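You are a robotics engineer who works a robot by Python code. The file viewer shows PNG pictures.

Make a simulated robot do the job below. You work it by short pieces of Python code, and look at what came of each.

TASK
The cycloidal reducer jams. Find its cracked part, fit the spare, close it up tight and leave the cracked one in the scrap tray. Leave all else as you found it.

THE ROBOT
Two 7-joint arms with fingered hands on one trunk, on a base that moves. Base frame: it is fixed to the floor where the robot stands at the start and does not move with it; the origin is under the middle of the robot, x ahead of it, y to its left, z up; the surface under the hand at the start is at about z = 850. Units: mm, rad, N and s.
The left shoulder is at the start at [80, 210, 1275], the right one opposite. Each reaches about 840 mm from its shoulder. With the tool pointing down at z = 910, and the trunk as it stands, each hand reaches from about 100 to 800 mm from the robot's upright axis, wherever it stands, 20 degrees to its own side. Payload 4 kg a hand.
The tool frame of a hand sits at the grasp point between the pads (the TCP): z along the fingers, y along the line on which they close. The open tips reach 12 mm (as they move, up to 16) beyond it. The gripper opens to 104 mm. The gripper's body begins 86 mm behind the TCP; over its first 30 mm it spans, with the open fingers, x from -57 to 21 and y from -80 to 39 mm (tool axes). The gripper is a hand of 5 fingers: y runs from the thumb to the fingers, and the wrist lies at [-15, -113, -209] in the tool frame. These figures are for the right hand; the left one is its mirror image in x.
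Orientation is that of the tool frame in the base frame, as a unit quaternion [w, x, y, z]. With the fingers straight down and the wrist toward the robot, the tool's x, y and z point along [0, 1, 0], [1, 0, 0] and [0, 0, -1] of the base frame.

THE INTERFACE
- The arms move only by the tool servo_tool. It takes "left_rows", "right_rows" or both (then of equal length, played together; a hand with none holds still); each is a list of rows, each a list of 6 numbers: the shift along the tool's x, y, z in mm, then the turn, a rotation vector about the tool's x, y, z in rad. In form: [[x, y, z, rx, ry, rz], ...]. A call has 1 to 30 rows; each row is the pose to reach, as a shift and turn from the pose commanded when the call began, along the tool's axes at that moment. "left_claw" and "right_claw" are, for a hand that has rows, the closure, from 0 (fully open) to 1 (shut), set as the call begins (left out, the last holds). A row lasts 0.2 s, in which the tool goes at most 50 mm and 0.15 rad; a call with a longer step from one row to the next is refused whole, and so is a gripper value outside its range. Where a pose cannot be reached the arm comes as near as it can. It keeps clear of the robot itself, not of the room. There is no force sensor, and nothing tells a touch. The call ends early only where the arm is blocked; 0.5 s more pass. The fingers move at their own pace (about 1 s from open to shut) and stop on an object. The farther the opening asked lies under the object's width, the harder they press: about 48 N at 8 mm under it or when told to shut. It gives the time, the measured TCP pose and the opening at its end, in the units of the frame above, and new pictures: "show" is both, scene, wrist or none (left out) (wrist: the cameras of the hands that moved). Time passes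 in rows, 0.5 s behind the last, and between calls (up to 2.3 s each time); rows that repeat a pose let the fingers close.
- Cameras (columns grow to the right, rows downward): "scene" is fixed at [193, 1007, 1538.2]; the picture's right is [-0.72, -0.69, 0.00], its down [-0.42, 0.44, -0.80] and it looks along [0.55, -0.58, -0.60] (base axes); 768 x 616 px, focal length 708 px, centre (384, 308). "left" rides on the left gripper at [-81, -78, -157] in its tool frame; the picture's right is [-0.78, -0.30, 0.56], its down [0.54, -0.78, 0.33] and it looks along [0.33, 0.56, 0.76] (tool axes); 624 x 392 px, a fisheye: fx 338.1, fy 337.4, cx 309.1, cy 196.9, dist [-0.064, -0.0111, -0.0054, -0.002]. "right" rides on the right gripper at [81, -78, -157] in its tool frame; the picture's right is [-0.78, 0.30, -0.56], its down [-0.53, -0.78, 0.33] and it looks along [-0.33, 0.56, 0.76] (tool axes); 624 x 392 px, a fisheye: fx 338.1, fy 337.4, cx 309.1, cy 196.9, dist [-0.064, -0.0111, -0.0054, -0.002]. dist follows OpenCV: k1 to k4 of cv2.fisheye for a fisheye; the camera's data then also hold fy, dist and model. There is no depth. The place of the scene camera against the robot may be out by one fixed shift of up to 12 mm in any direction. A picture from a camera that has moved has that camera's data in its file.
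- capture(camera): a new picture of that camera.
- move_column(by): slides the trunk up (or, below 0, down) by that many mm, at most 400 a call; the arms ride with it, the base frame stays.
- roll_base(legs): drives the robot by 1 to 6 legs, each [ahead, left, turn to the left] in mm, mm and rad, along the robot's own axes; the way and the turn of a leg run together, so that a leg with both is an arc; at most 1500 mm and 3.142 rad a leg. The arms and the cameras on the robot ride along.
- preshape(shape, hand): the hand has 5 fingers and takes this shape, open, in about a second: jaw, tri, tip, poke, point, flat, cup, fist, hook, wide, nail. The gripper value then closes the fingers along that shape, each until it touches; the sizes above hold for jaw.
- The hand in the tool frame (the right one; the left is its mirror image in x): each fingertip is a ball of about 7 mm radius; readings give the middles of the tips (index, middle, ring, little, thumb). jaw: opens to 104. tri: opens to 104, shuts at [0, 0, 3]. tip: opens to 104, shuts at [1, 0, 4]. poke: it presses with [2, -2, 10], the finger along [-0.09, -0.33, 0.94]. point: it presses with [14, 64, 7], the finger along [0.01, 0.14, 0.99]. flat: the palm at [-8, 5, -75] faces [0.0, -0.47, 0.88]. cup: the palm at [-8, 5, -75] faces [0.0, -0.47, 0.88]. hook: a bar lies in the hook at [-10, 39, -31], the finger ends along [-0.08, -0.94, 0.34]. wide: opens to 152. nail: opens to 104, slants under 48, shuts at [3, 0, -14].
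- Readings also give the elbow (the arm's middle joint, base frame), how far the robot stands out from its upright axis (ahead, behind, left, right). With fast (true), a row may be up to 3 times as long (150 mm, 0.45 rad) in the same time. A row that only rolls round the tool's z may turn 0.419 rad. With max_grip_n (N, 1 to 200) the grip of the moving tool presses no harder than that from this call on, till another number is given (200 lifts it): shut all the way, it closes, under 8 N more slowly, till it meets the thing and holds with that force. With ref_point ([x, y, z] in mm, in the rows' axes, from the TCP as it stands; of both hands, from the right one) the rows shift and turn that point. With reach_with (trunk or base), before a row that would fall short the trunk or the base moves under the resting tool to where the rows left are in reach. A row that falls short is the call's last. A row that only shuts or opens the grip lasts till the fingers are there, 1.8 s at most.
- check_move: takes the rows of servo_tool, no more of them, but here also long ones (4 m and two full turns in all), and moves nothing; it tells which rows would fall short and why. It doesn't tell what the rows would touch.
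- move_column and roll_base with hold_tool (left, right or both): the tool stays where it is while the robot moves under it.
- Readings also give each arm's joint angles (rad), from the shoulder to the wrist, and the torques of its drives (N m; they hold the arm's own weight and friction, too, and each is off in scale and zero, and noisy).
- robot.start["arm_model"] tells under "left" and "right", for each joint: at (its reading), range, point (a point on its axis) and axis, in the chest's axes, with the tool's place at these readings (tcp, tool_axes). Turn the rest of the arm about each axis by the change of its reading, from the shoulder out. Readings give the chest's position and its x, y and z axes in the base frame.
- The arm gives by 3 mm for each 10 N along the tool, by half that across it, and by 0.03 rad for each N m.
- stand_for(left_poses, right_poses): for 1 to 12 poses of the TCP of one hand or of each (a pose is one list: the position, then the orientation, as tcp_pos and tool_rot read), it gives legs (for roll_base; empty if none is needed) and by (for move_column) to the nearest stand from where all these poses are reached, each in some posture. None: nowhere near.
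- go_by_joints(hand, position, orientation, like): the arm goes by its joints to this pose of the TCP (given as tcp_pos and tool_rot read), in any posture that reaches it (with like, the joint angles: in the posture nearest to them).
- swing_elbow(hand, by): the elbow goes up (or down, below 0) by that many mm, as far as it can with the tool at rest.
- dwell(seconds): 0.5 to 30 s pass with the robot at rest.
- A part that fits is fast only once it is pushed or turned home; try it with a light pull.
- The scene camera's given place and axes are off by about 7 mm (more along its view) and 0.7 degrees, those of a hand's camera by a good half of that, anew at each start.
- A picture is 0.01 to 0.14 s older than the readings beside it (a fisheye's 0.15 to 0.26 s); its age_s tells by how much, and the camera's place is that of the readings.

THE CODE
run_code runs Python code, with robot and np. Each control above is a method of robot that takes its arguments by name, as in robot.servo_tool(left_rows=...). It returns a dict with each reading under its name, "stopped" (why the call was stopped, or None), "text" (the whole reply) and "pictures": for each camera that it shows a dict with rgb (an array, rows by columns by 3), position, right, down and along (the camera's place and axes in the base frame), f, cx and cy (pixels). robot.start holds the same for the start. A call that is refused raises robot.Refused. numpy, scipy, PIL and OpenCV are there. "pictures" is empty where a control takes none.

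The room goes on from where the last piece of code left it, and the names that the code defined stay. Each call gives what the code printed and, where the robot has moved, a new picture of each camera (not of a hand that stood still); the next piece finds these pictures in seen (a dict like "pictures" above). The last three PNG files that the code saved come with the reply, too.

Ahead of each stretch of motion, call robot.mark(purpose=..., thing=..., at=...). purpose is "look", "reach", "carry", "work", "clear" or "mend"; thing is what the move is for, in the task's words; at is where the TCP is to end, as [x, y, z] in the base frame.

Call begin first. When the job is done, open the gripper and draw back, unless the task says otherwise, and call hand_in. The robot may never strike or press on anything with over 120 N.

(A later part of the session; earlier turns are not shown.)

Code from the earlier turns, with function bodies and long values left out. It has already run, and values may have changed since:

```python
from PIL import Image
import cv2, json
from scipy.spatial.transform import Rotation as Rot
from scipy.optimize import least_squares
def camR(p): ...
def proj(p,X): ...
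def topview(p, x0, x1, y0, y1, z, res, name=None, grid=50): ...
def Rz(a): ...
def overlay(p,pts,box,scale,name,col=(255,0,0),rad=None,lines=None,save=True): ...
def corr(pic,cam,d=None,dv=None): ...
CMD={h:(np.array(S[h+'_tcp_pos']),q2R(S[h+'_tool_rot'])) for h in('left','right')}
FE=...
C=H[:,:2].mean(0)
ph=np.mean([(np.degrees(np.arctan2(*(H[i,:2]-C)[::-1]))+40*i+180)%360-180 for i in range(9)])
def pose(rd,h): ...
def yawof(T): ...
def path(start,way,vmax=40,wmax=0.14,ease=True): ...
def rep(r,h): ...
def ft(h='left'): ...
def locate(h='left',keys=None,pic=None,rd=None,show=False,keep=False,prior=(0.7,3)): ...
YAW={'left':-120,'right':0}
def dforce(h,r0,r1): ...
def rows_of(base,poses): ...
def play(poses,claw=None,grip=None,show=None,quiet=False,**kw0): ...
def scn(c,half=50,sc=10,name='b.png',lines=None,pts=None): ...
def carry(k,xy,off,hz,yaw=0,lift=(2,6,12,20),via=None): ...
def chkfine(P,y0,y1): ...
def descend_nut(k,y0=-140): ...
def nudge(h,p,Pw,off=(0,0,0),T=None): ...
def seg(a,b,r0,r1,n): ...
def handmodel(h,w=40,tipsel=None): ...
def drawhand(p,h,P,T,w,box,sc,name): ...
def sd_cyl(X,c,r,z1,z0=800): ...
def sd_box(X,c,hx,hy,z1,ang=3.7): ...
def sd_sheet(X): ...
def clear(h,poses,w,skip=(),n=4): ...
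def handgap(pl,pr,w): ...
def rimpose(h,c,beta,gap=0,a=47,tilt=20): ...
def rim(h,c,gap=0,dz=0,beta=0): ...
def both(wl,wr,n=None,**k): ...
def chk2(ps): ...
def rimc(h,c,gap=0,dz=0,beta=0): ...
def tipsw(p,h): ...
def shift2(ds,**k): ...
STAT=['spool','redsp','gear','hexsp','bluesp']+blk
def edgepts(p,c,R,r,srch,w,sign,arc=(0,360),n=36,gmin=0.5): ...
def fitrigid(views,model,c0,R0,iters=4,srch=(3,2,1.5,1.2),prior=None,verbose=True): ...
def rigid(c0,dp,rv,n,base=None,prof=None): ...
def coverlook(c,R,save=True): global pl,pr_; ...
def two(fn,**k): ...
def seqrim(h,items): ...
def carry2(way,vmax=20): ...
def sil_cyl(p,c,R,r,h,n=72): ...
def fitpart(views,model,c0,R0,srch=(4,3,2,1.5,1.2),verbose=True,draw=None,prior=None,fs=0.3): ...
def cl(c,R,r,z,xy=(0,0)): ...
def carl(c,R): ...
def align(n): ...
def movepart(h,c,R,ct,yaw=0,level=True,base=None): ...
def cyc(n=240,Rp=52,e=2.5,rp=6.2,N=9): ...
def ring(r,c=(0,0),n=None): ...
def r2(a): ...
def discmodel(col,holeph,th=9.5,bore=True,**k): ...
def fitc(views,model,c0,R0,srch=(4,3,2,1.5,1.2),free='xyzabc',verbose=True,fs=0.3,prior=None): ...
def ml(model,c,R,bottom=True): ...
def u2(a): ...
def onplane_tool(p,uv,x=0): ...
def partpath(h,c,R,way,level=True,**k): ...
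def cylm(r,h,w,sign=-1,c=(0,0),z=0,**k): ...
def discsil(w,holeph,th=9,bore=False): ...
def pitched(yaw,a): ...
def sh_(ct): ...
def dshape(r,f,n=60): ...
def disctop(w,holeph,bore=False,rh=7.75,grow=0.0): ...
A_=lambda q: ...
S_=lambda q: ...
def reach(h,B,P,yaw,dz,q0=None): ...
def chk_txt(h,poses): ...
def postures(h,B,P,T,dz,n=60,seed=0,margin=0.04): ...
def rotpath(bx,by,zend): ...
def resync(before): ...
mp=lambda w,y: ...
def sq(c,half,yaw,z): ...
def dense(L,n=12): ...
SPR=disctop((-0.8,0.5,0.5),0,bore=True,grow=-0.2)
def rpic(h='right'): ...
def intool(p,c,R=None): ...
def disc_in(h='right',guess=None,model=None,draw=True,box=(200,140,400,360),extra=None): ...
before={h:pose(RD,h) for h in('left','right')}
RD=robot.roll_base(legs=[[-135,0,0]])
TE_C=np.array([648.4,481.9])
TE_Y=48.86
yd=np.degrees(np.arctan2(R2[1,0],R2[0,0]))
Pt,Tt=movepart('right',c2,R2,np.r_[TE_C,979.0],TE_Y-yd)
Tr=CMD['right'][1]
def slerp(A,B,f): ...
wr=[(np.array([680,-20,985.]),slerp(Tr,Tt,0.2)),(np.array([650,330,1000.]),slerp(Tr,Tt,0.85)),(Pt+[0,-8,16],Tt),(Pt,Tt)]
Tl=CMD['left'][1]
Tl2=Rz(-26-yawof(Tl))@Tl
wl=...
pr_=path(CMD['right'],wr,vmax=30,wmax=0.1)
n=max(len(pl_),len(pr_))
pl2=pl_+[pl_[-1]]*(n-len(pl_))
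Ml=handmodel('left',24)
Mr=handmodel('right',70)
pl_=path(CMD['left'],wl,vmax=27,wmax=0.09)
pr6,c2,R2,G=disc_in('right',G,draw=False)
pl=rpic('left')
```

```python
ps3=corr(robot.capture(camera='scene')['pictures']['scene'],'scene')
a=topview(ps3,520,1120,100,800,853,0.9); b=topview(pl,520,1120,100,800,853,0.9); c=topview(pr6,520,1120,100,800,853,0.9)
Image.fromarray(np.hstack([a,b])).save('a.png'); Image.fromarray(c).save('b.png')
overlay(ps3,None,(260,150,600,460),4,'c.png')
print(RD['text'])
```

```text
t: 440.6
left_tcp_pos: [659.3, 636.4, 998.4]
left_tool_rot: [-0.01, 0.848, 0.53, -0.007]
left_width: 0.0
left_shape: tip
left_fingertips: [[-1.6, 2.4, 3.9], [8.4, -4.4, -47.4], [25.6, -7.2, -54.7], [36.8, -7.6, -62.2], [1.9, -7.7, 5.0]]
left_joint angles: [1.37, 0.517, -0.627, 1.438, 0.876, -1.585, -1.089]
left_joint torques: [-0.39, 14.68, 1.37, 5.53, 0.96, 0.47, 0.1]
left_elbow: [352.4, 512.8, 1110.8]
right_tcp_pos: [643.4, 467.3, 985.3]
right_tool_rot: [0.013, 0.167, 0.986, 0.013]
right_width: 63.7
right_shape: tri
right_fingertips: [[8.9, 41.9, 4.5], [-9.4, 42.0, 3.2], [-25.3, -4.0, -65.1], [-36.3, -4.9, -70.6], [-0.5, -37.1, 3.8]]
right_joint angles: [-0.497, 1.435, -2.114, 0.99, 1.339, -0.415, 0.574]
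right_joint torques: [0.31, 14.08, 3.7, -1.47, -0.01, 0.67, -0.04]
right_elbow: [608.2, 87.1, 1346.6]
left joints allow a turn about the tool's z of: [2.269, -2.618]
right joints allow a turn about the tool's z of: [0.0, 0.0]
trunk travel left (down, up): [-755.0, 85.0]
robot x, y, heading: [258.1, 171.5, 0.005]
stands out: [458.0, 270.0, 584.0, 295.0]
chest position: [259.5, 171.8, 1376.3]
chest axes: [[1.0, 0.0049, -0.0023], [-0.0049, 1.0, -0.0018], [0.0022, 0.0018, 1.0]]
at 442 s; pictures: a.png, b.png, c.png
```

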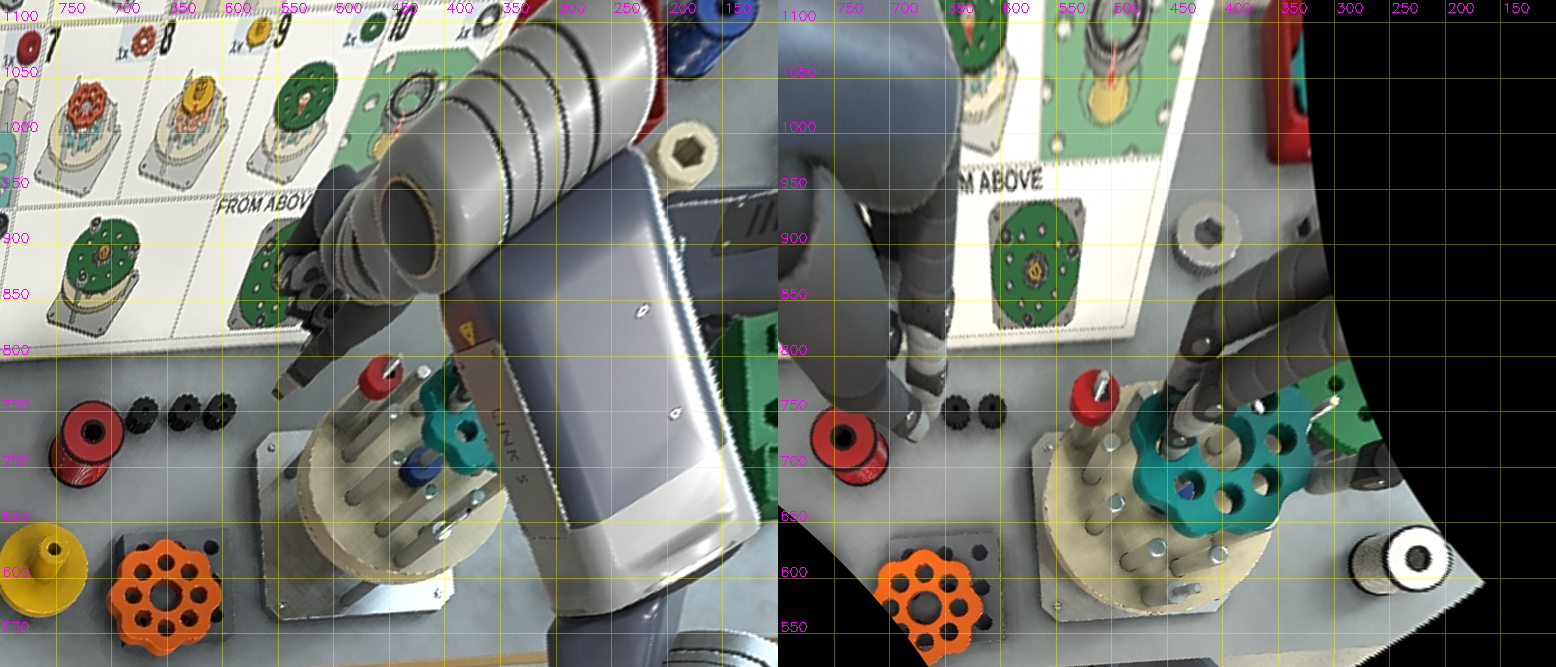

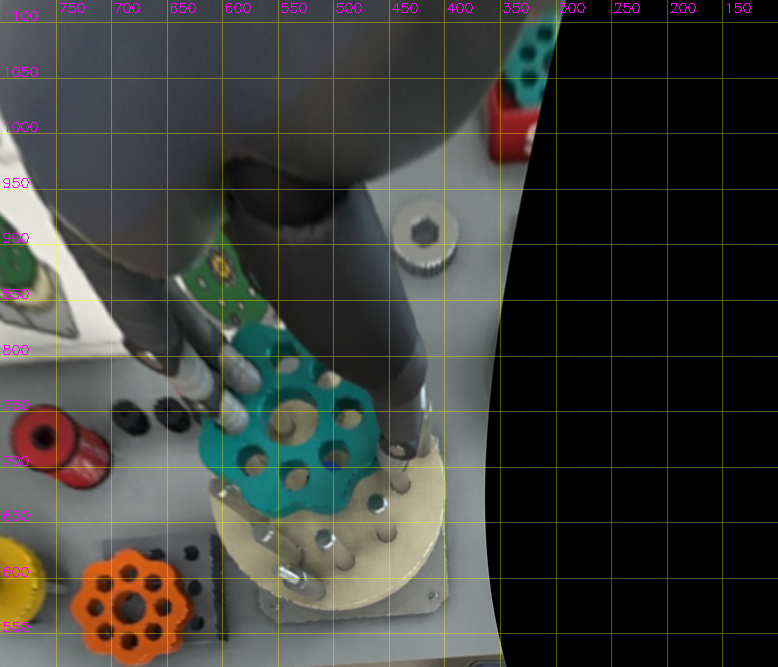

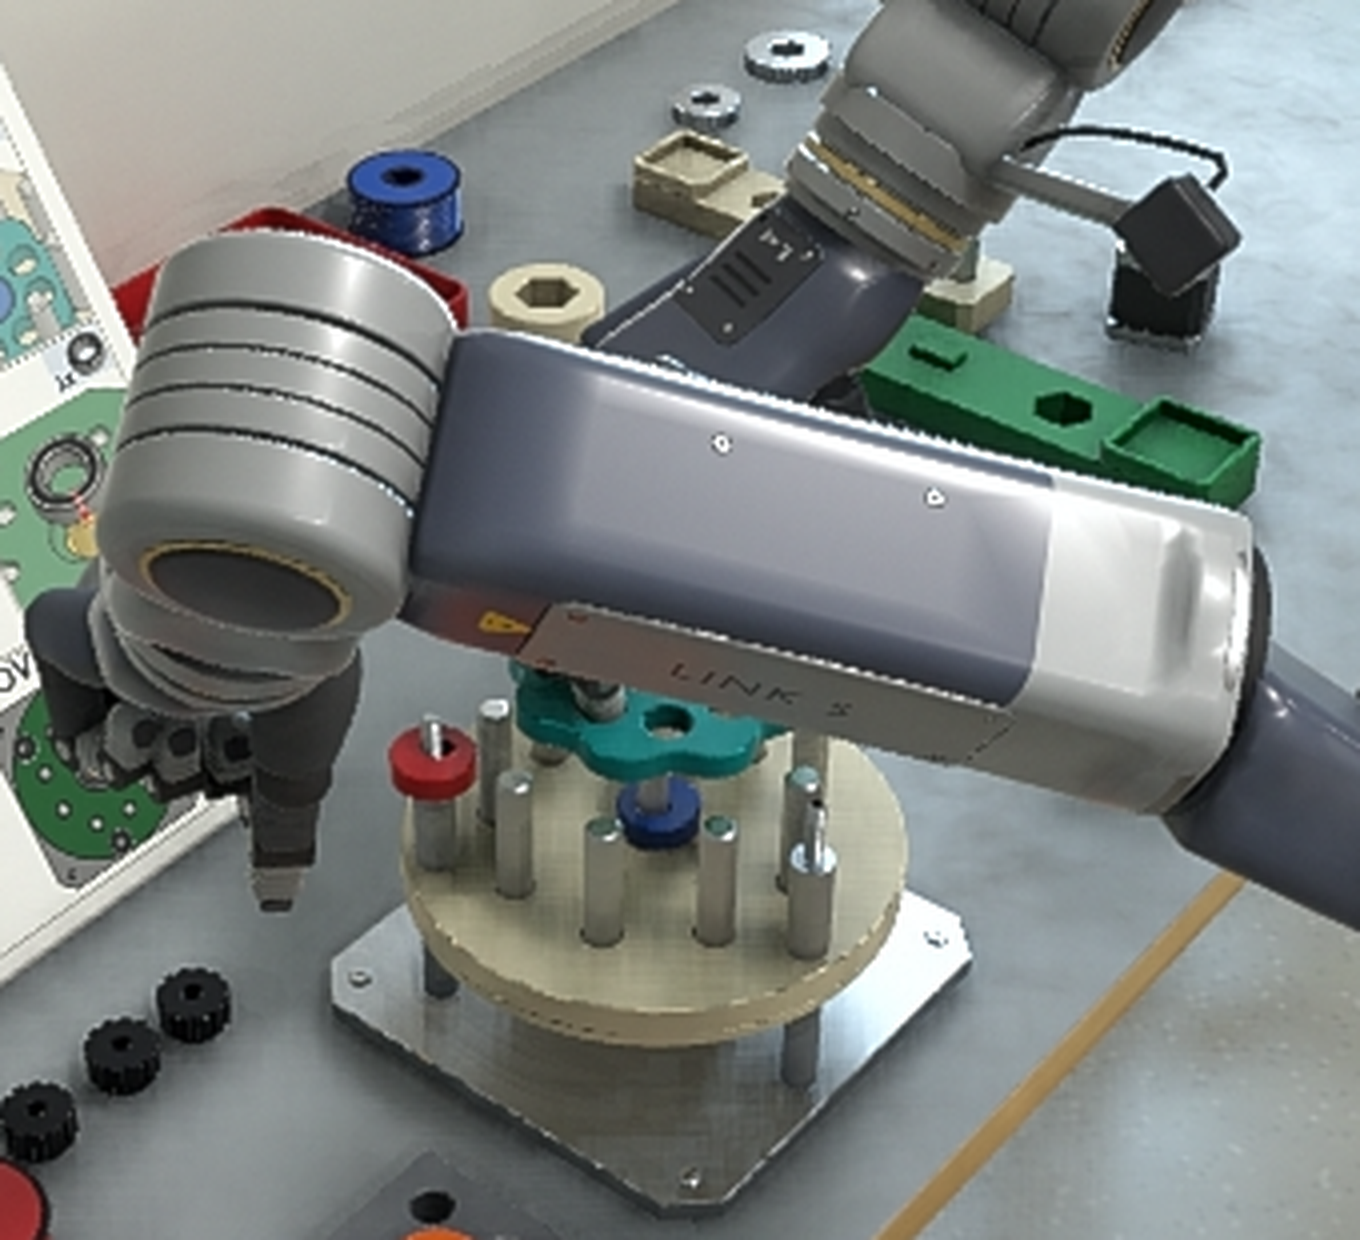

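```python
print(FE.keys()); print(C,ph)
pL=locate('left',keys=STAT,show=True); pR=locate('right',keys=STAT,show=True)
def pinl(z=960.7,r=6,z2=917):
    L=[]
    for k in range(9):
        c=np.r_[C[:2]+52*u2(-46.14+40*k)[:2],z]; L.append(cl(c,np.eye(3),r,0))
        if z2: L.append(cl(np.r_[c[:2],z2],np.eye(3),6,0))
    return L
overlay(pL,None,(360,0,600,240),5,'a.png',lines=pinl()+[cl(np.r_[C[:2],917],np.eye(3),82.8,0)])
overlay(pR,None,(130,130,400,380),5,'b.png',lines=pinl()+[cl(np.r_[C[:2],917],np.eye(3),82.8,0)])
```

```text
dict_keys(['hub', 'spool', 'redsp', 'bluesp', 'gear', 'hexsp', 'blk1', 'blk2', 'blk3', 'blk4', 'blk5', 'blk6', 'blk7', 'blk8', 'blk9', 'h1', 'h2', 'h3', 'h4', 'h5', 'h6', 'h7', 'h8', 'h9'])
[648.22 484.42] -46.1407646627286
loc 7 feat, res 0.28 dv [-0.4 -0.6 -0.1  0.7 -1.  -0.3] tcp [658.64 636.31 998.5 ] yaw -26.0 z [-0.02  0.01 -1.  ]
loc 7 feat, res 0.29 dv [-0.3  0.  -0.1 -2.1 -0.6  2.4] tcp [643.72 467.2  985.43] yaw 70.7 z [ 0.03  0.02 -1.  ]
at 442 s; pictures: a.png, b.png
```

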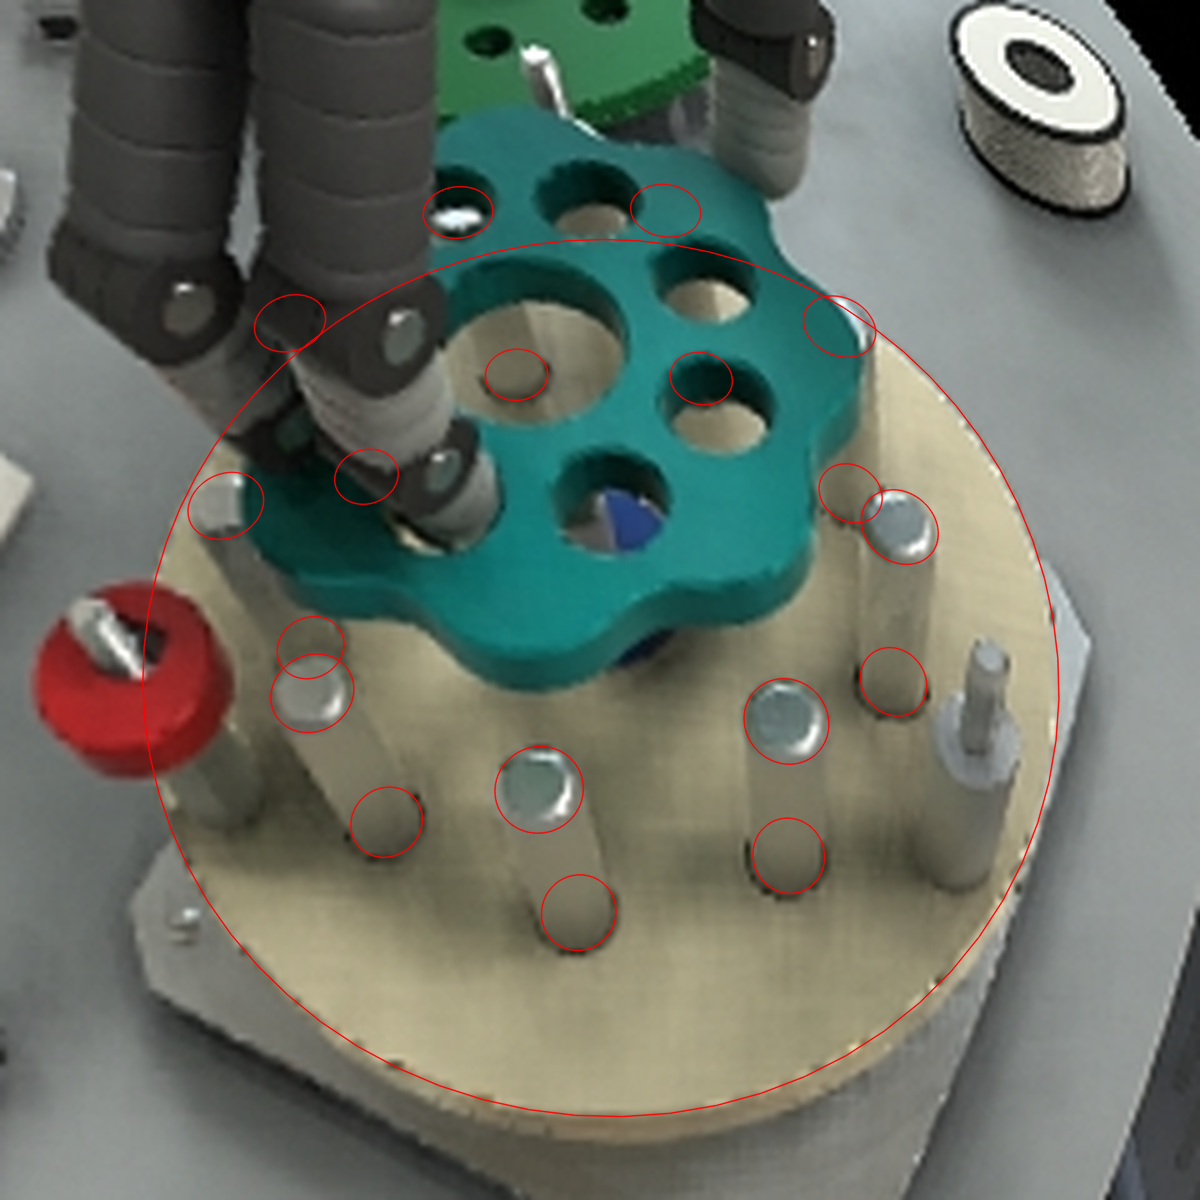

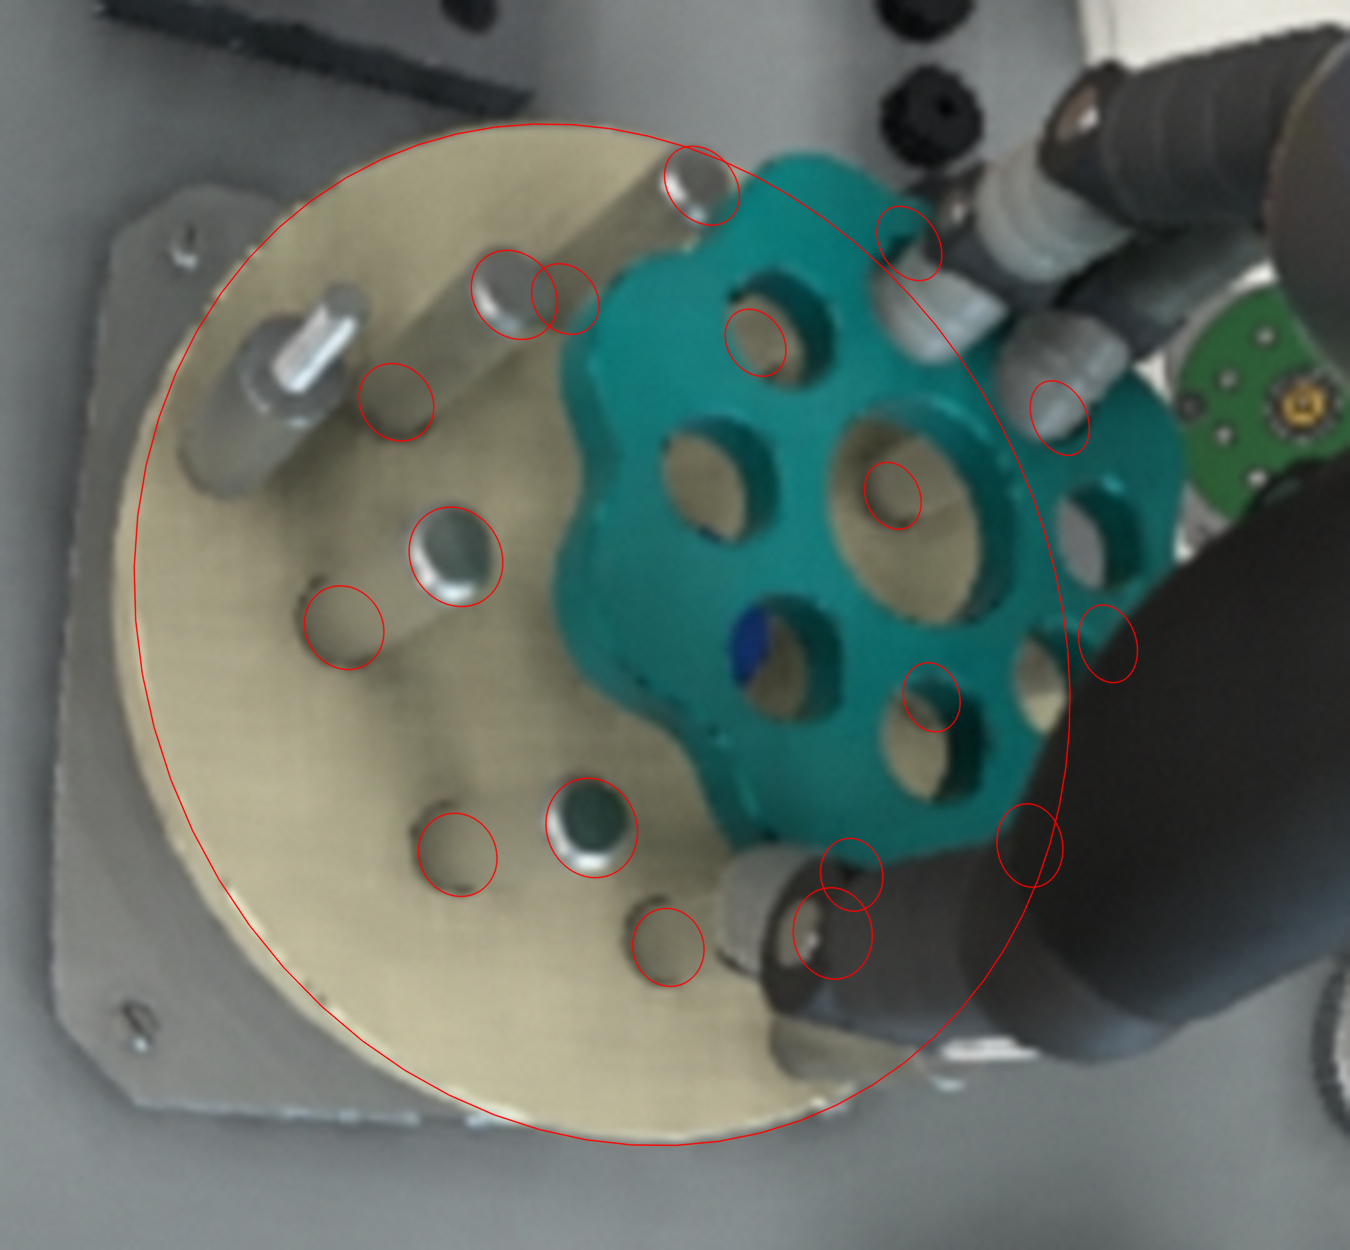

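```python
def pinp(a,z): return np.r_[C[:2]+52*u2(a)[:2],z]
def refine(p,X,uv,prior=(1.0,4)):
    X=np.array(X); uv=np.array(uv,float); R=camR(p)
    def mk(d):
        q=dict(p); q['position']=np.array(p['position'])+R@d[:3]; q['right'],q['down'],q['along']=(R@Rot.from_rotvec(d[3:]/1000).as_matrix()).T; return q
    so=least_squares(lambda d:np.r_[((proj(mk(d),X)-uv)/0.35).ravel(),d[:3]/prior[0],d[3:]/prior[1]],np.zeros(6),loss='cauchy',f_scale=2)
    q=mk(so.x); print('refine',so.x.round(2),np.linalg.norm(proj(q,X)-uv,axis=1).round(2)); return q
pk=[(193.86,960.0,455,554),(233.86,960.0,589,823),(153.86,960.0,513,292),(113.86,960.0,698,184),(193.86,917,339,623),(233.86,917,452,848),(273.86,917,663,940)]
pR2=refine(pR,[pinp(a,z) for a,z,_,_ in pk],[(130+u/5,130+v/5) for _,_,u,v in pk])
def polymask(*polys):
    ps_=[np.array(q,np.float32) for q in polys]
    return lambda u: any(cv2.pointPolygonTest(q,(float(u[0]),float(u[1])),False)>=0 for q in ps_)
MR=polymask([(300,186),(312,168),(345,140),(400,130),(400,200),(356,212),(345,222),(325,220),(322,206),(306,204)],[(268,296),(310,298),(328,290),(333,272),(360,240),(385,220),(430,220),(430,345),(268,345)])
pR2['mask']=MR; pR['mask']=MR
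pL['mask']=polymask([(365,0),(450,0),(451,80),(463,92),(463,108),(448,113),(432,106),(418,98),(405,92),(365,60)],[(498,0),(530,0),(526,42),(505,42)])
cA,RA=fitc([pR2],SPR,c2,R2); cB,RB=fitc([pL],SPR,c2,R2); cJ,RJ=fitc([pR2,pL],SPR,c2,R2)
overlay(pL,None,(380,0,560,160),6,'a.png',lines=ml(SPR,cJ,RJ))
overlay(pR2,None,(190,140,400,340),5,'b.png',lines=ml(SPR,cJ,RJ)+pinl(z2=0))
```

```text
refine [-0.76 -0.17 -0.78 -2.21  4.61 -4.27] [0.46 0.37 0.3  0.06 0.64 0.55 0.44]
part [649.78 482.59 982.91] yaw 48.74 tilt [-1.66 -0.64] res 0.11 n 268
part [649.61 483.19 984.57] yaw 48.85 tilt [-1.46 -2.09] res 0.12 n 282
part [649.9  482.41 983.15] yaw 48.90 tilt [-1.3  -1.23] res 0.15 n 543
at 442 s; pictures: a.png, b.png
```

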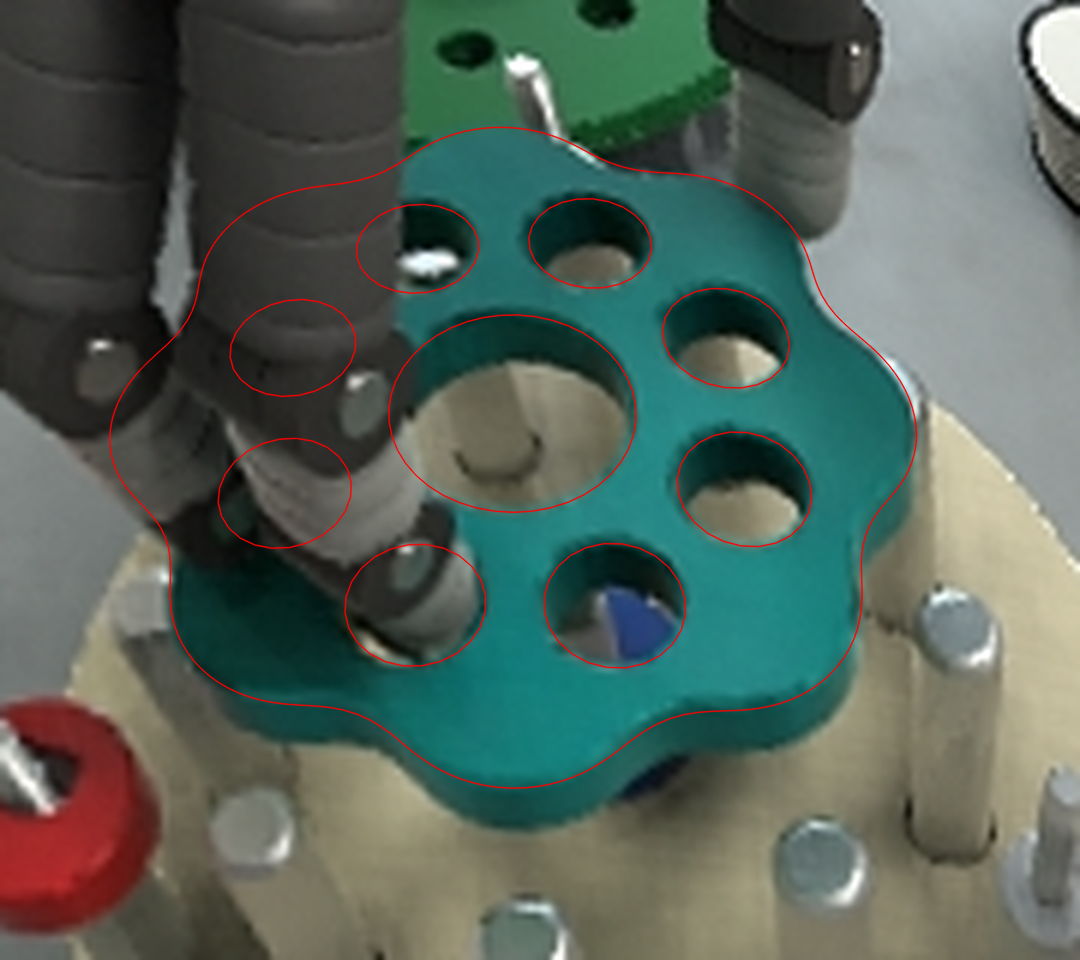

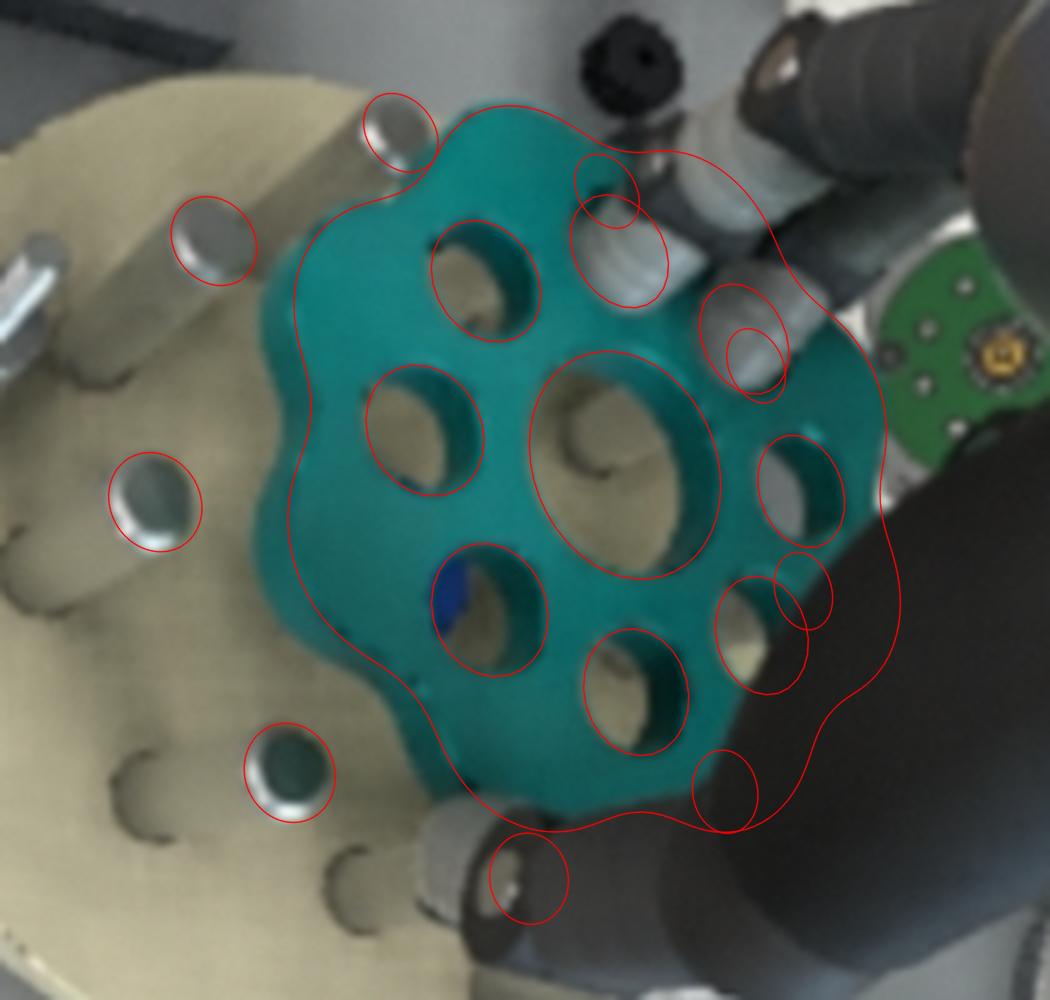

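```python
def yawR(R): return np.degrees(np.arctan2(R[1,0],R[0,0]))
Pt,Tt=movepart('right',cJ,RJ,np.r_[TE_C,972.0],TE_Y-yawR(RJ))
P,T=CMD['right']
r=play({'right':[((P+Pt)/2,Tt),(Pt,Tt),(Pt,Tt)]})
def meas2(c,R,model=SPR,draw=True,pLfix=None):
    pl=locate('left',keys=STAT,show=True); pr=locate('right',keys=STAT,show=True)
    pr['mask']=MR
    return pl,pr
pL,pR=meas2(cJ,RJ)
c0=np.r_[TE_C,972.0]; R0=Rz(TE_Y)
cA,RA=fitc([pR],SPR,c0,R0); cB,RB=fitc([pL],SPR,c0,R0); cJ,RJ=fitc([pR,pL],SPR,c0,R0)
overlay(pL,None,(380,0,570,190),6,'a.png',lines=ml(SPR,cJ,RJ)+pinl(z2=0))
overlay(pR,None,(160,140,400,380),5,'b.png',lines=ml(SPR,cJ,RJ)+pinl())
scn(np.r_[C[:2],930],half=40,sc=12,name='c.png',lines=[cl(np.r_[TE_C,926],np.eye(3),13.9,0),cl(np.r_[TE_C,917],np.eye(3),13.9,0)])
```

```text
t442.7 right tcp[643.4 466.3 974.1] yaw70.8 err[3.86 3.64 3.34] rot(mrad)[ 4.  9. -2.] w63.7 elbow[ 604.   89. 1334.] stopped:None
loc 6 feat, res 0.28 dv [ 0.  -0.3  0.1 -0.2 -2.1  0.6] tcp [658.82 636.59 998.1 ] yaw -26.0 z [-0.02  0.01 -1.  ]
loc 8 feat, res 0.2 dv [ 0.5  0.2 -0.  -0.6  0.4  1.1] tcp [642.95 466.65 974.12] yaw 70.7 z [-0.  0. -1.]
part [648.93 482.54 970.42] yaw 48.80 tilt [0.76 0.61] res 0.10 n 270
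part [648.92 482.17 970.81] yaw 49.22 tilt [ 0.06 -0.59] res 0.13 n 326
part [648.74 482.29 970.86] yaw 48.97 tilt [0.96 0.16] res 0.12 n 585
at 443 s; pictures: scene, right, a.png, b.png, c.png
```

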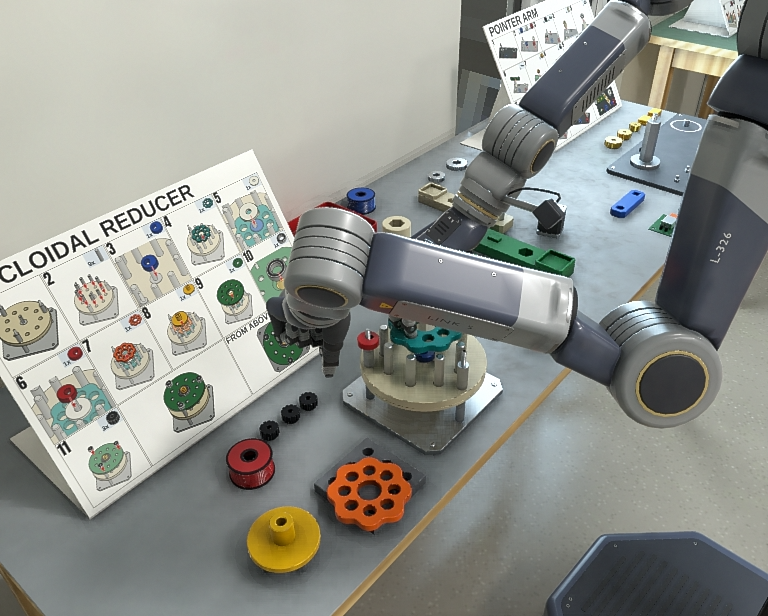

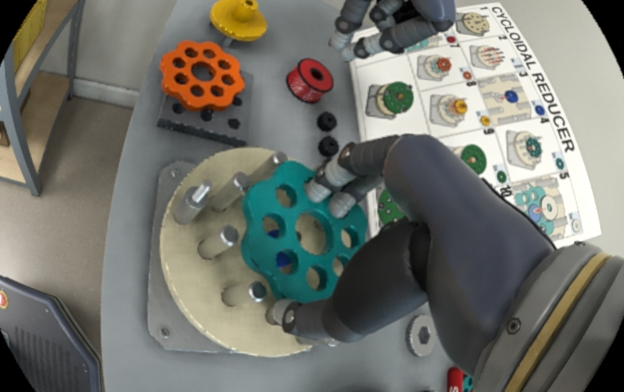

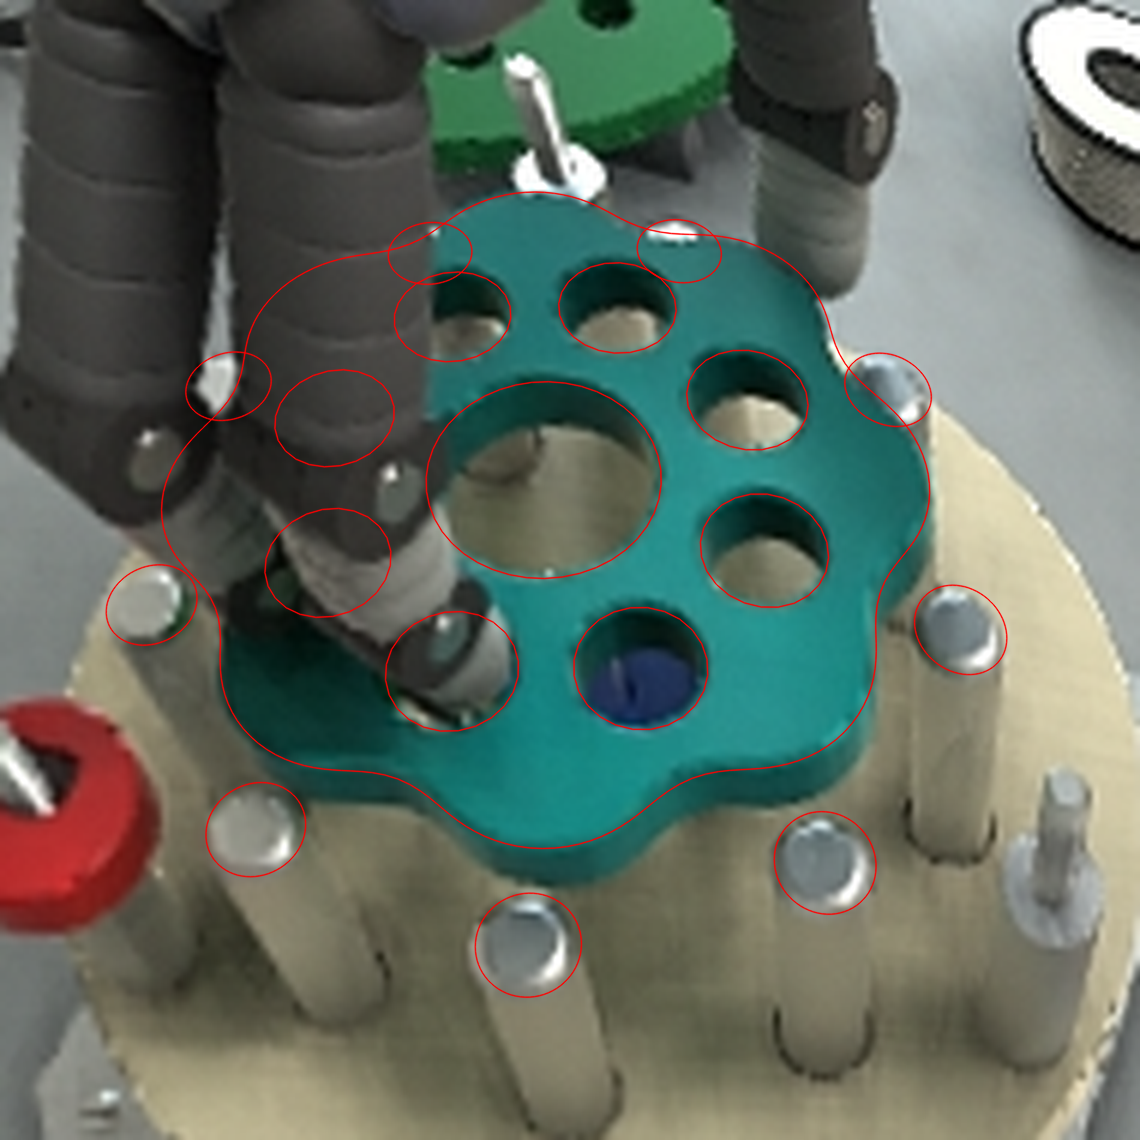

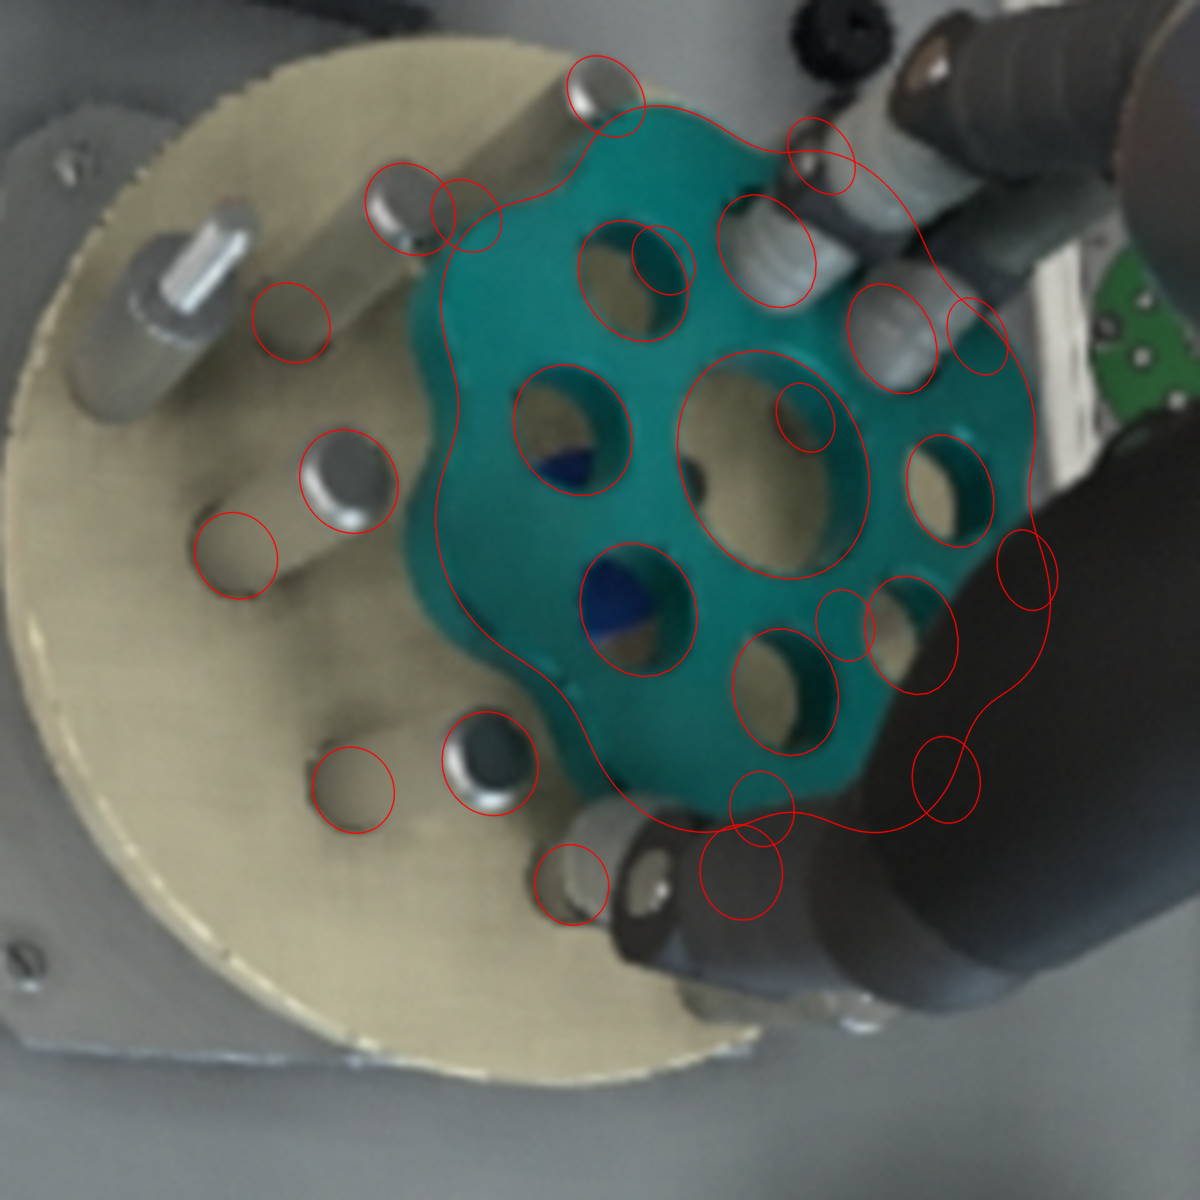

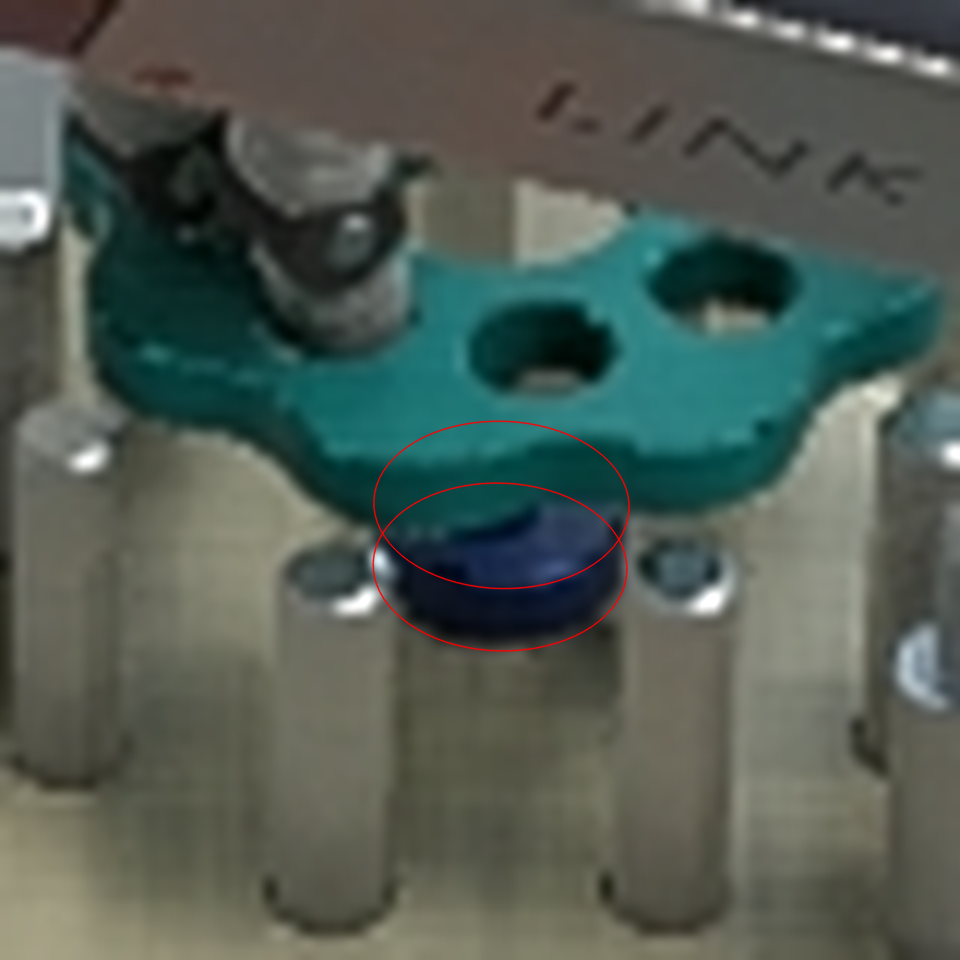

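```python
P,T=CMD['right']; r0=RD
P2=P+[-0.3,-0.4,0]
r=play({'right':[(P2-[0,0,z],T) for z in (1.5,4,8,12,14)]})
ft('right'); print(dforce('right',r0,r))
pL,pR=meas2(cJ,RJ)
c0=np.r_[TE_C,957.5]
cA,RA=fitc([pR],SPR,c0,R0); cB,RB=fitc([pL],SPR,c0,R0); cJ,RJ=fitc([pR,pL],SPR,c0,R0)
print(intool(pR,cA))
overlay(pL,None,(380,0,570,190),6,'a.png',lines=ml(SPR,cJ,RJ))
overlay(pR,None,(160,140,400,380),5,'b.png',lines=ml(SPR,cJ,RJ))
```

```text
t444.1 right tcp[643.2 465.4 960. ] yaw70.8 err[3.96 3.14 3.24] rot(mrad)[ 2.  9. -2.] w63.7 elbow[ 604.   95. 1326.] stopped:None
[[8.9, 41.9, 4.5], [-9.4, 42.0, 3.2], [-25.3, -4.0, -65.1], [-36.3, -4.9, -70.6], [-0.5, -37.1, 3.8]] q [-0.527, 1.358, -2.1, 0.888, 1.443, -0.403, 0.433] tau [0.58, 14.81, 3.63, -1.23, -0.1, 0.8, 0.04]
[ 0.42  0.6  -0.17]
loc 8 feat, res 0.35 dv [-0.2 -0.3  0.6 -1.6 -1.2  0.2] tcp [658.7  636.51 997.56] yaw -26.0 z [-0.02  0.01 -1.  ]
loc 5 feat, res 0.11 dv [ 1.1  0.1 -0.5 -2.1  0.4  0.3] tcp [642.18 465.81 960.5 ] yaw 70.8 z [-0.  0. -1.]
part [648.56 482.01 956.29] yaw 49.10 tilt [0.97 0.68] res 0.11 n 281
part [649.32 480.09 954.59] yaw 49.43 tilt [-0.43 -0.24] res 0.14 n 335
part [648.31 481.67 956.83] yaw 49.27 tilt [ 1.18 -0.08] res 0.15 n 608
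[-0.7  17.39  4.23]
at 444 s; pictures: scene, right, a.png, b.png
```

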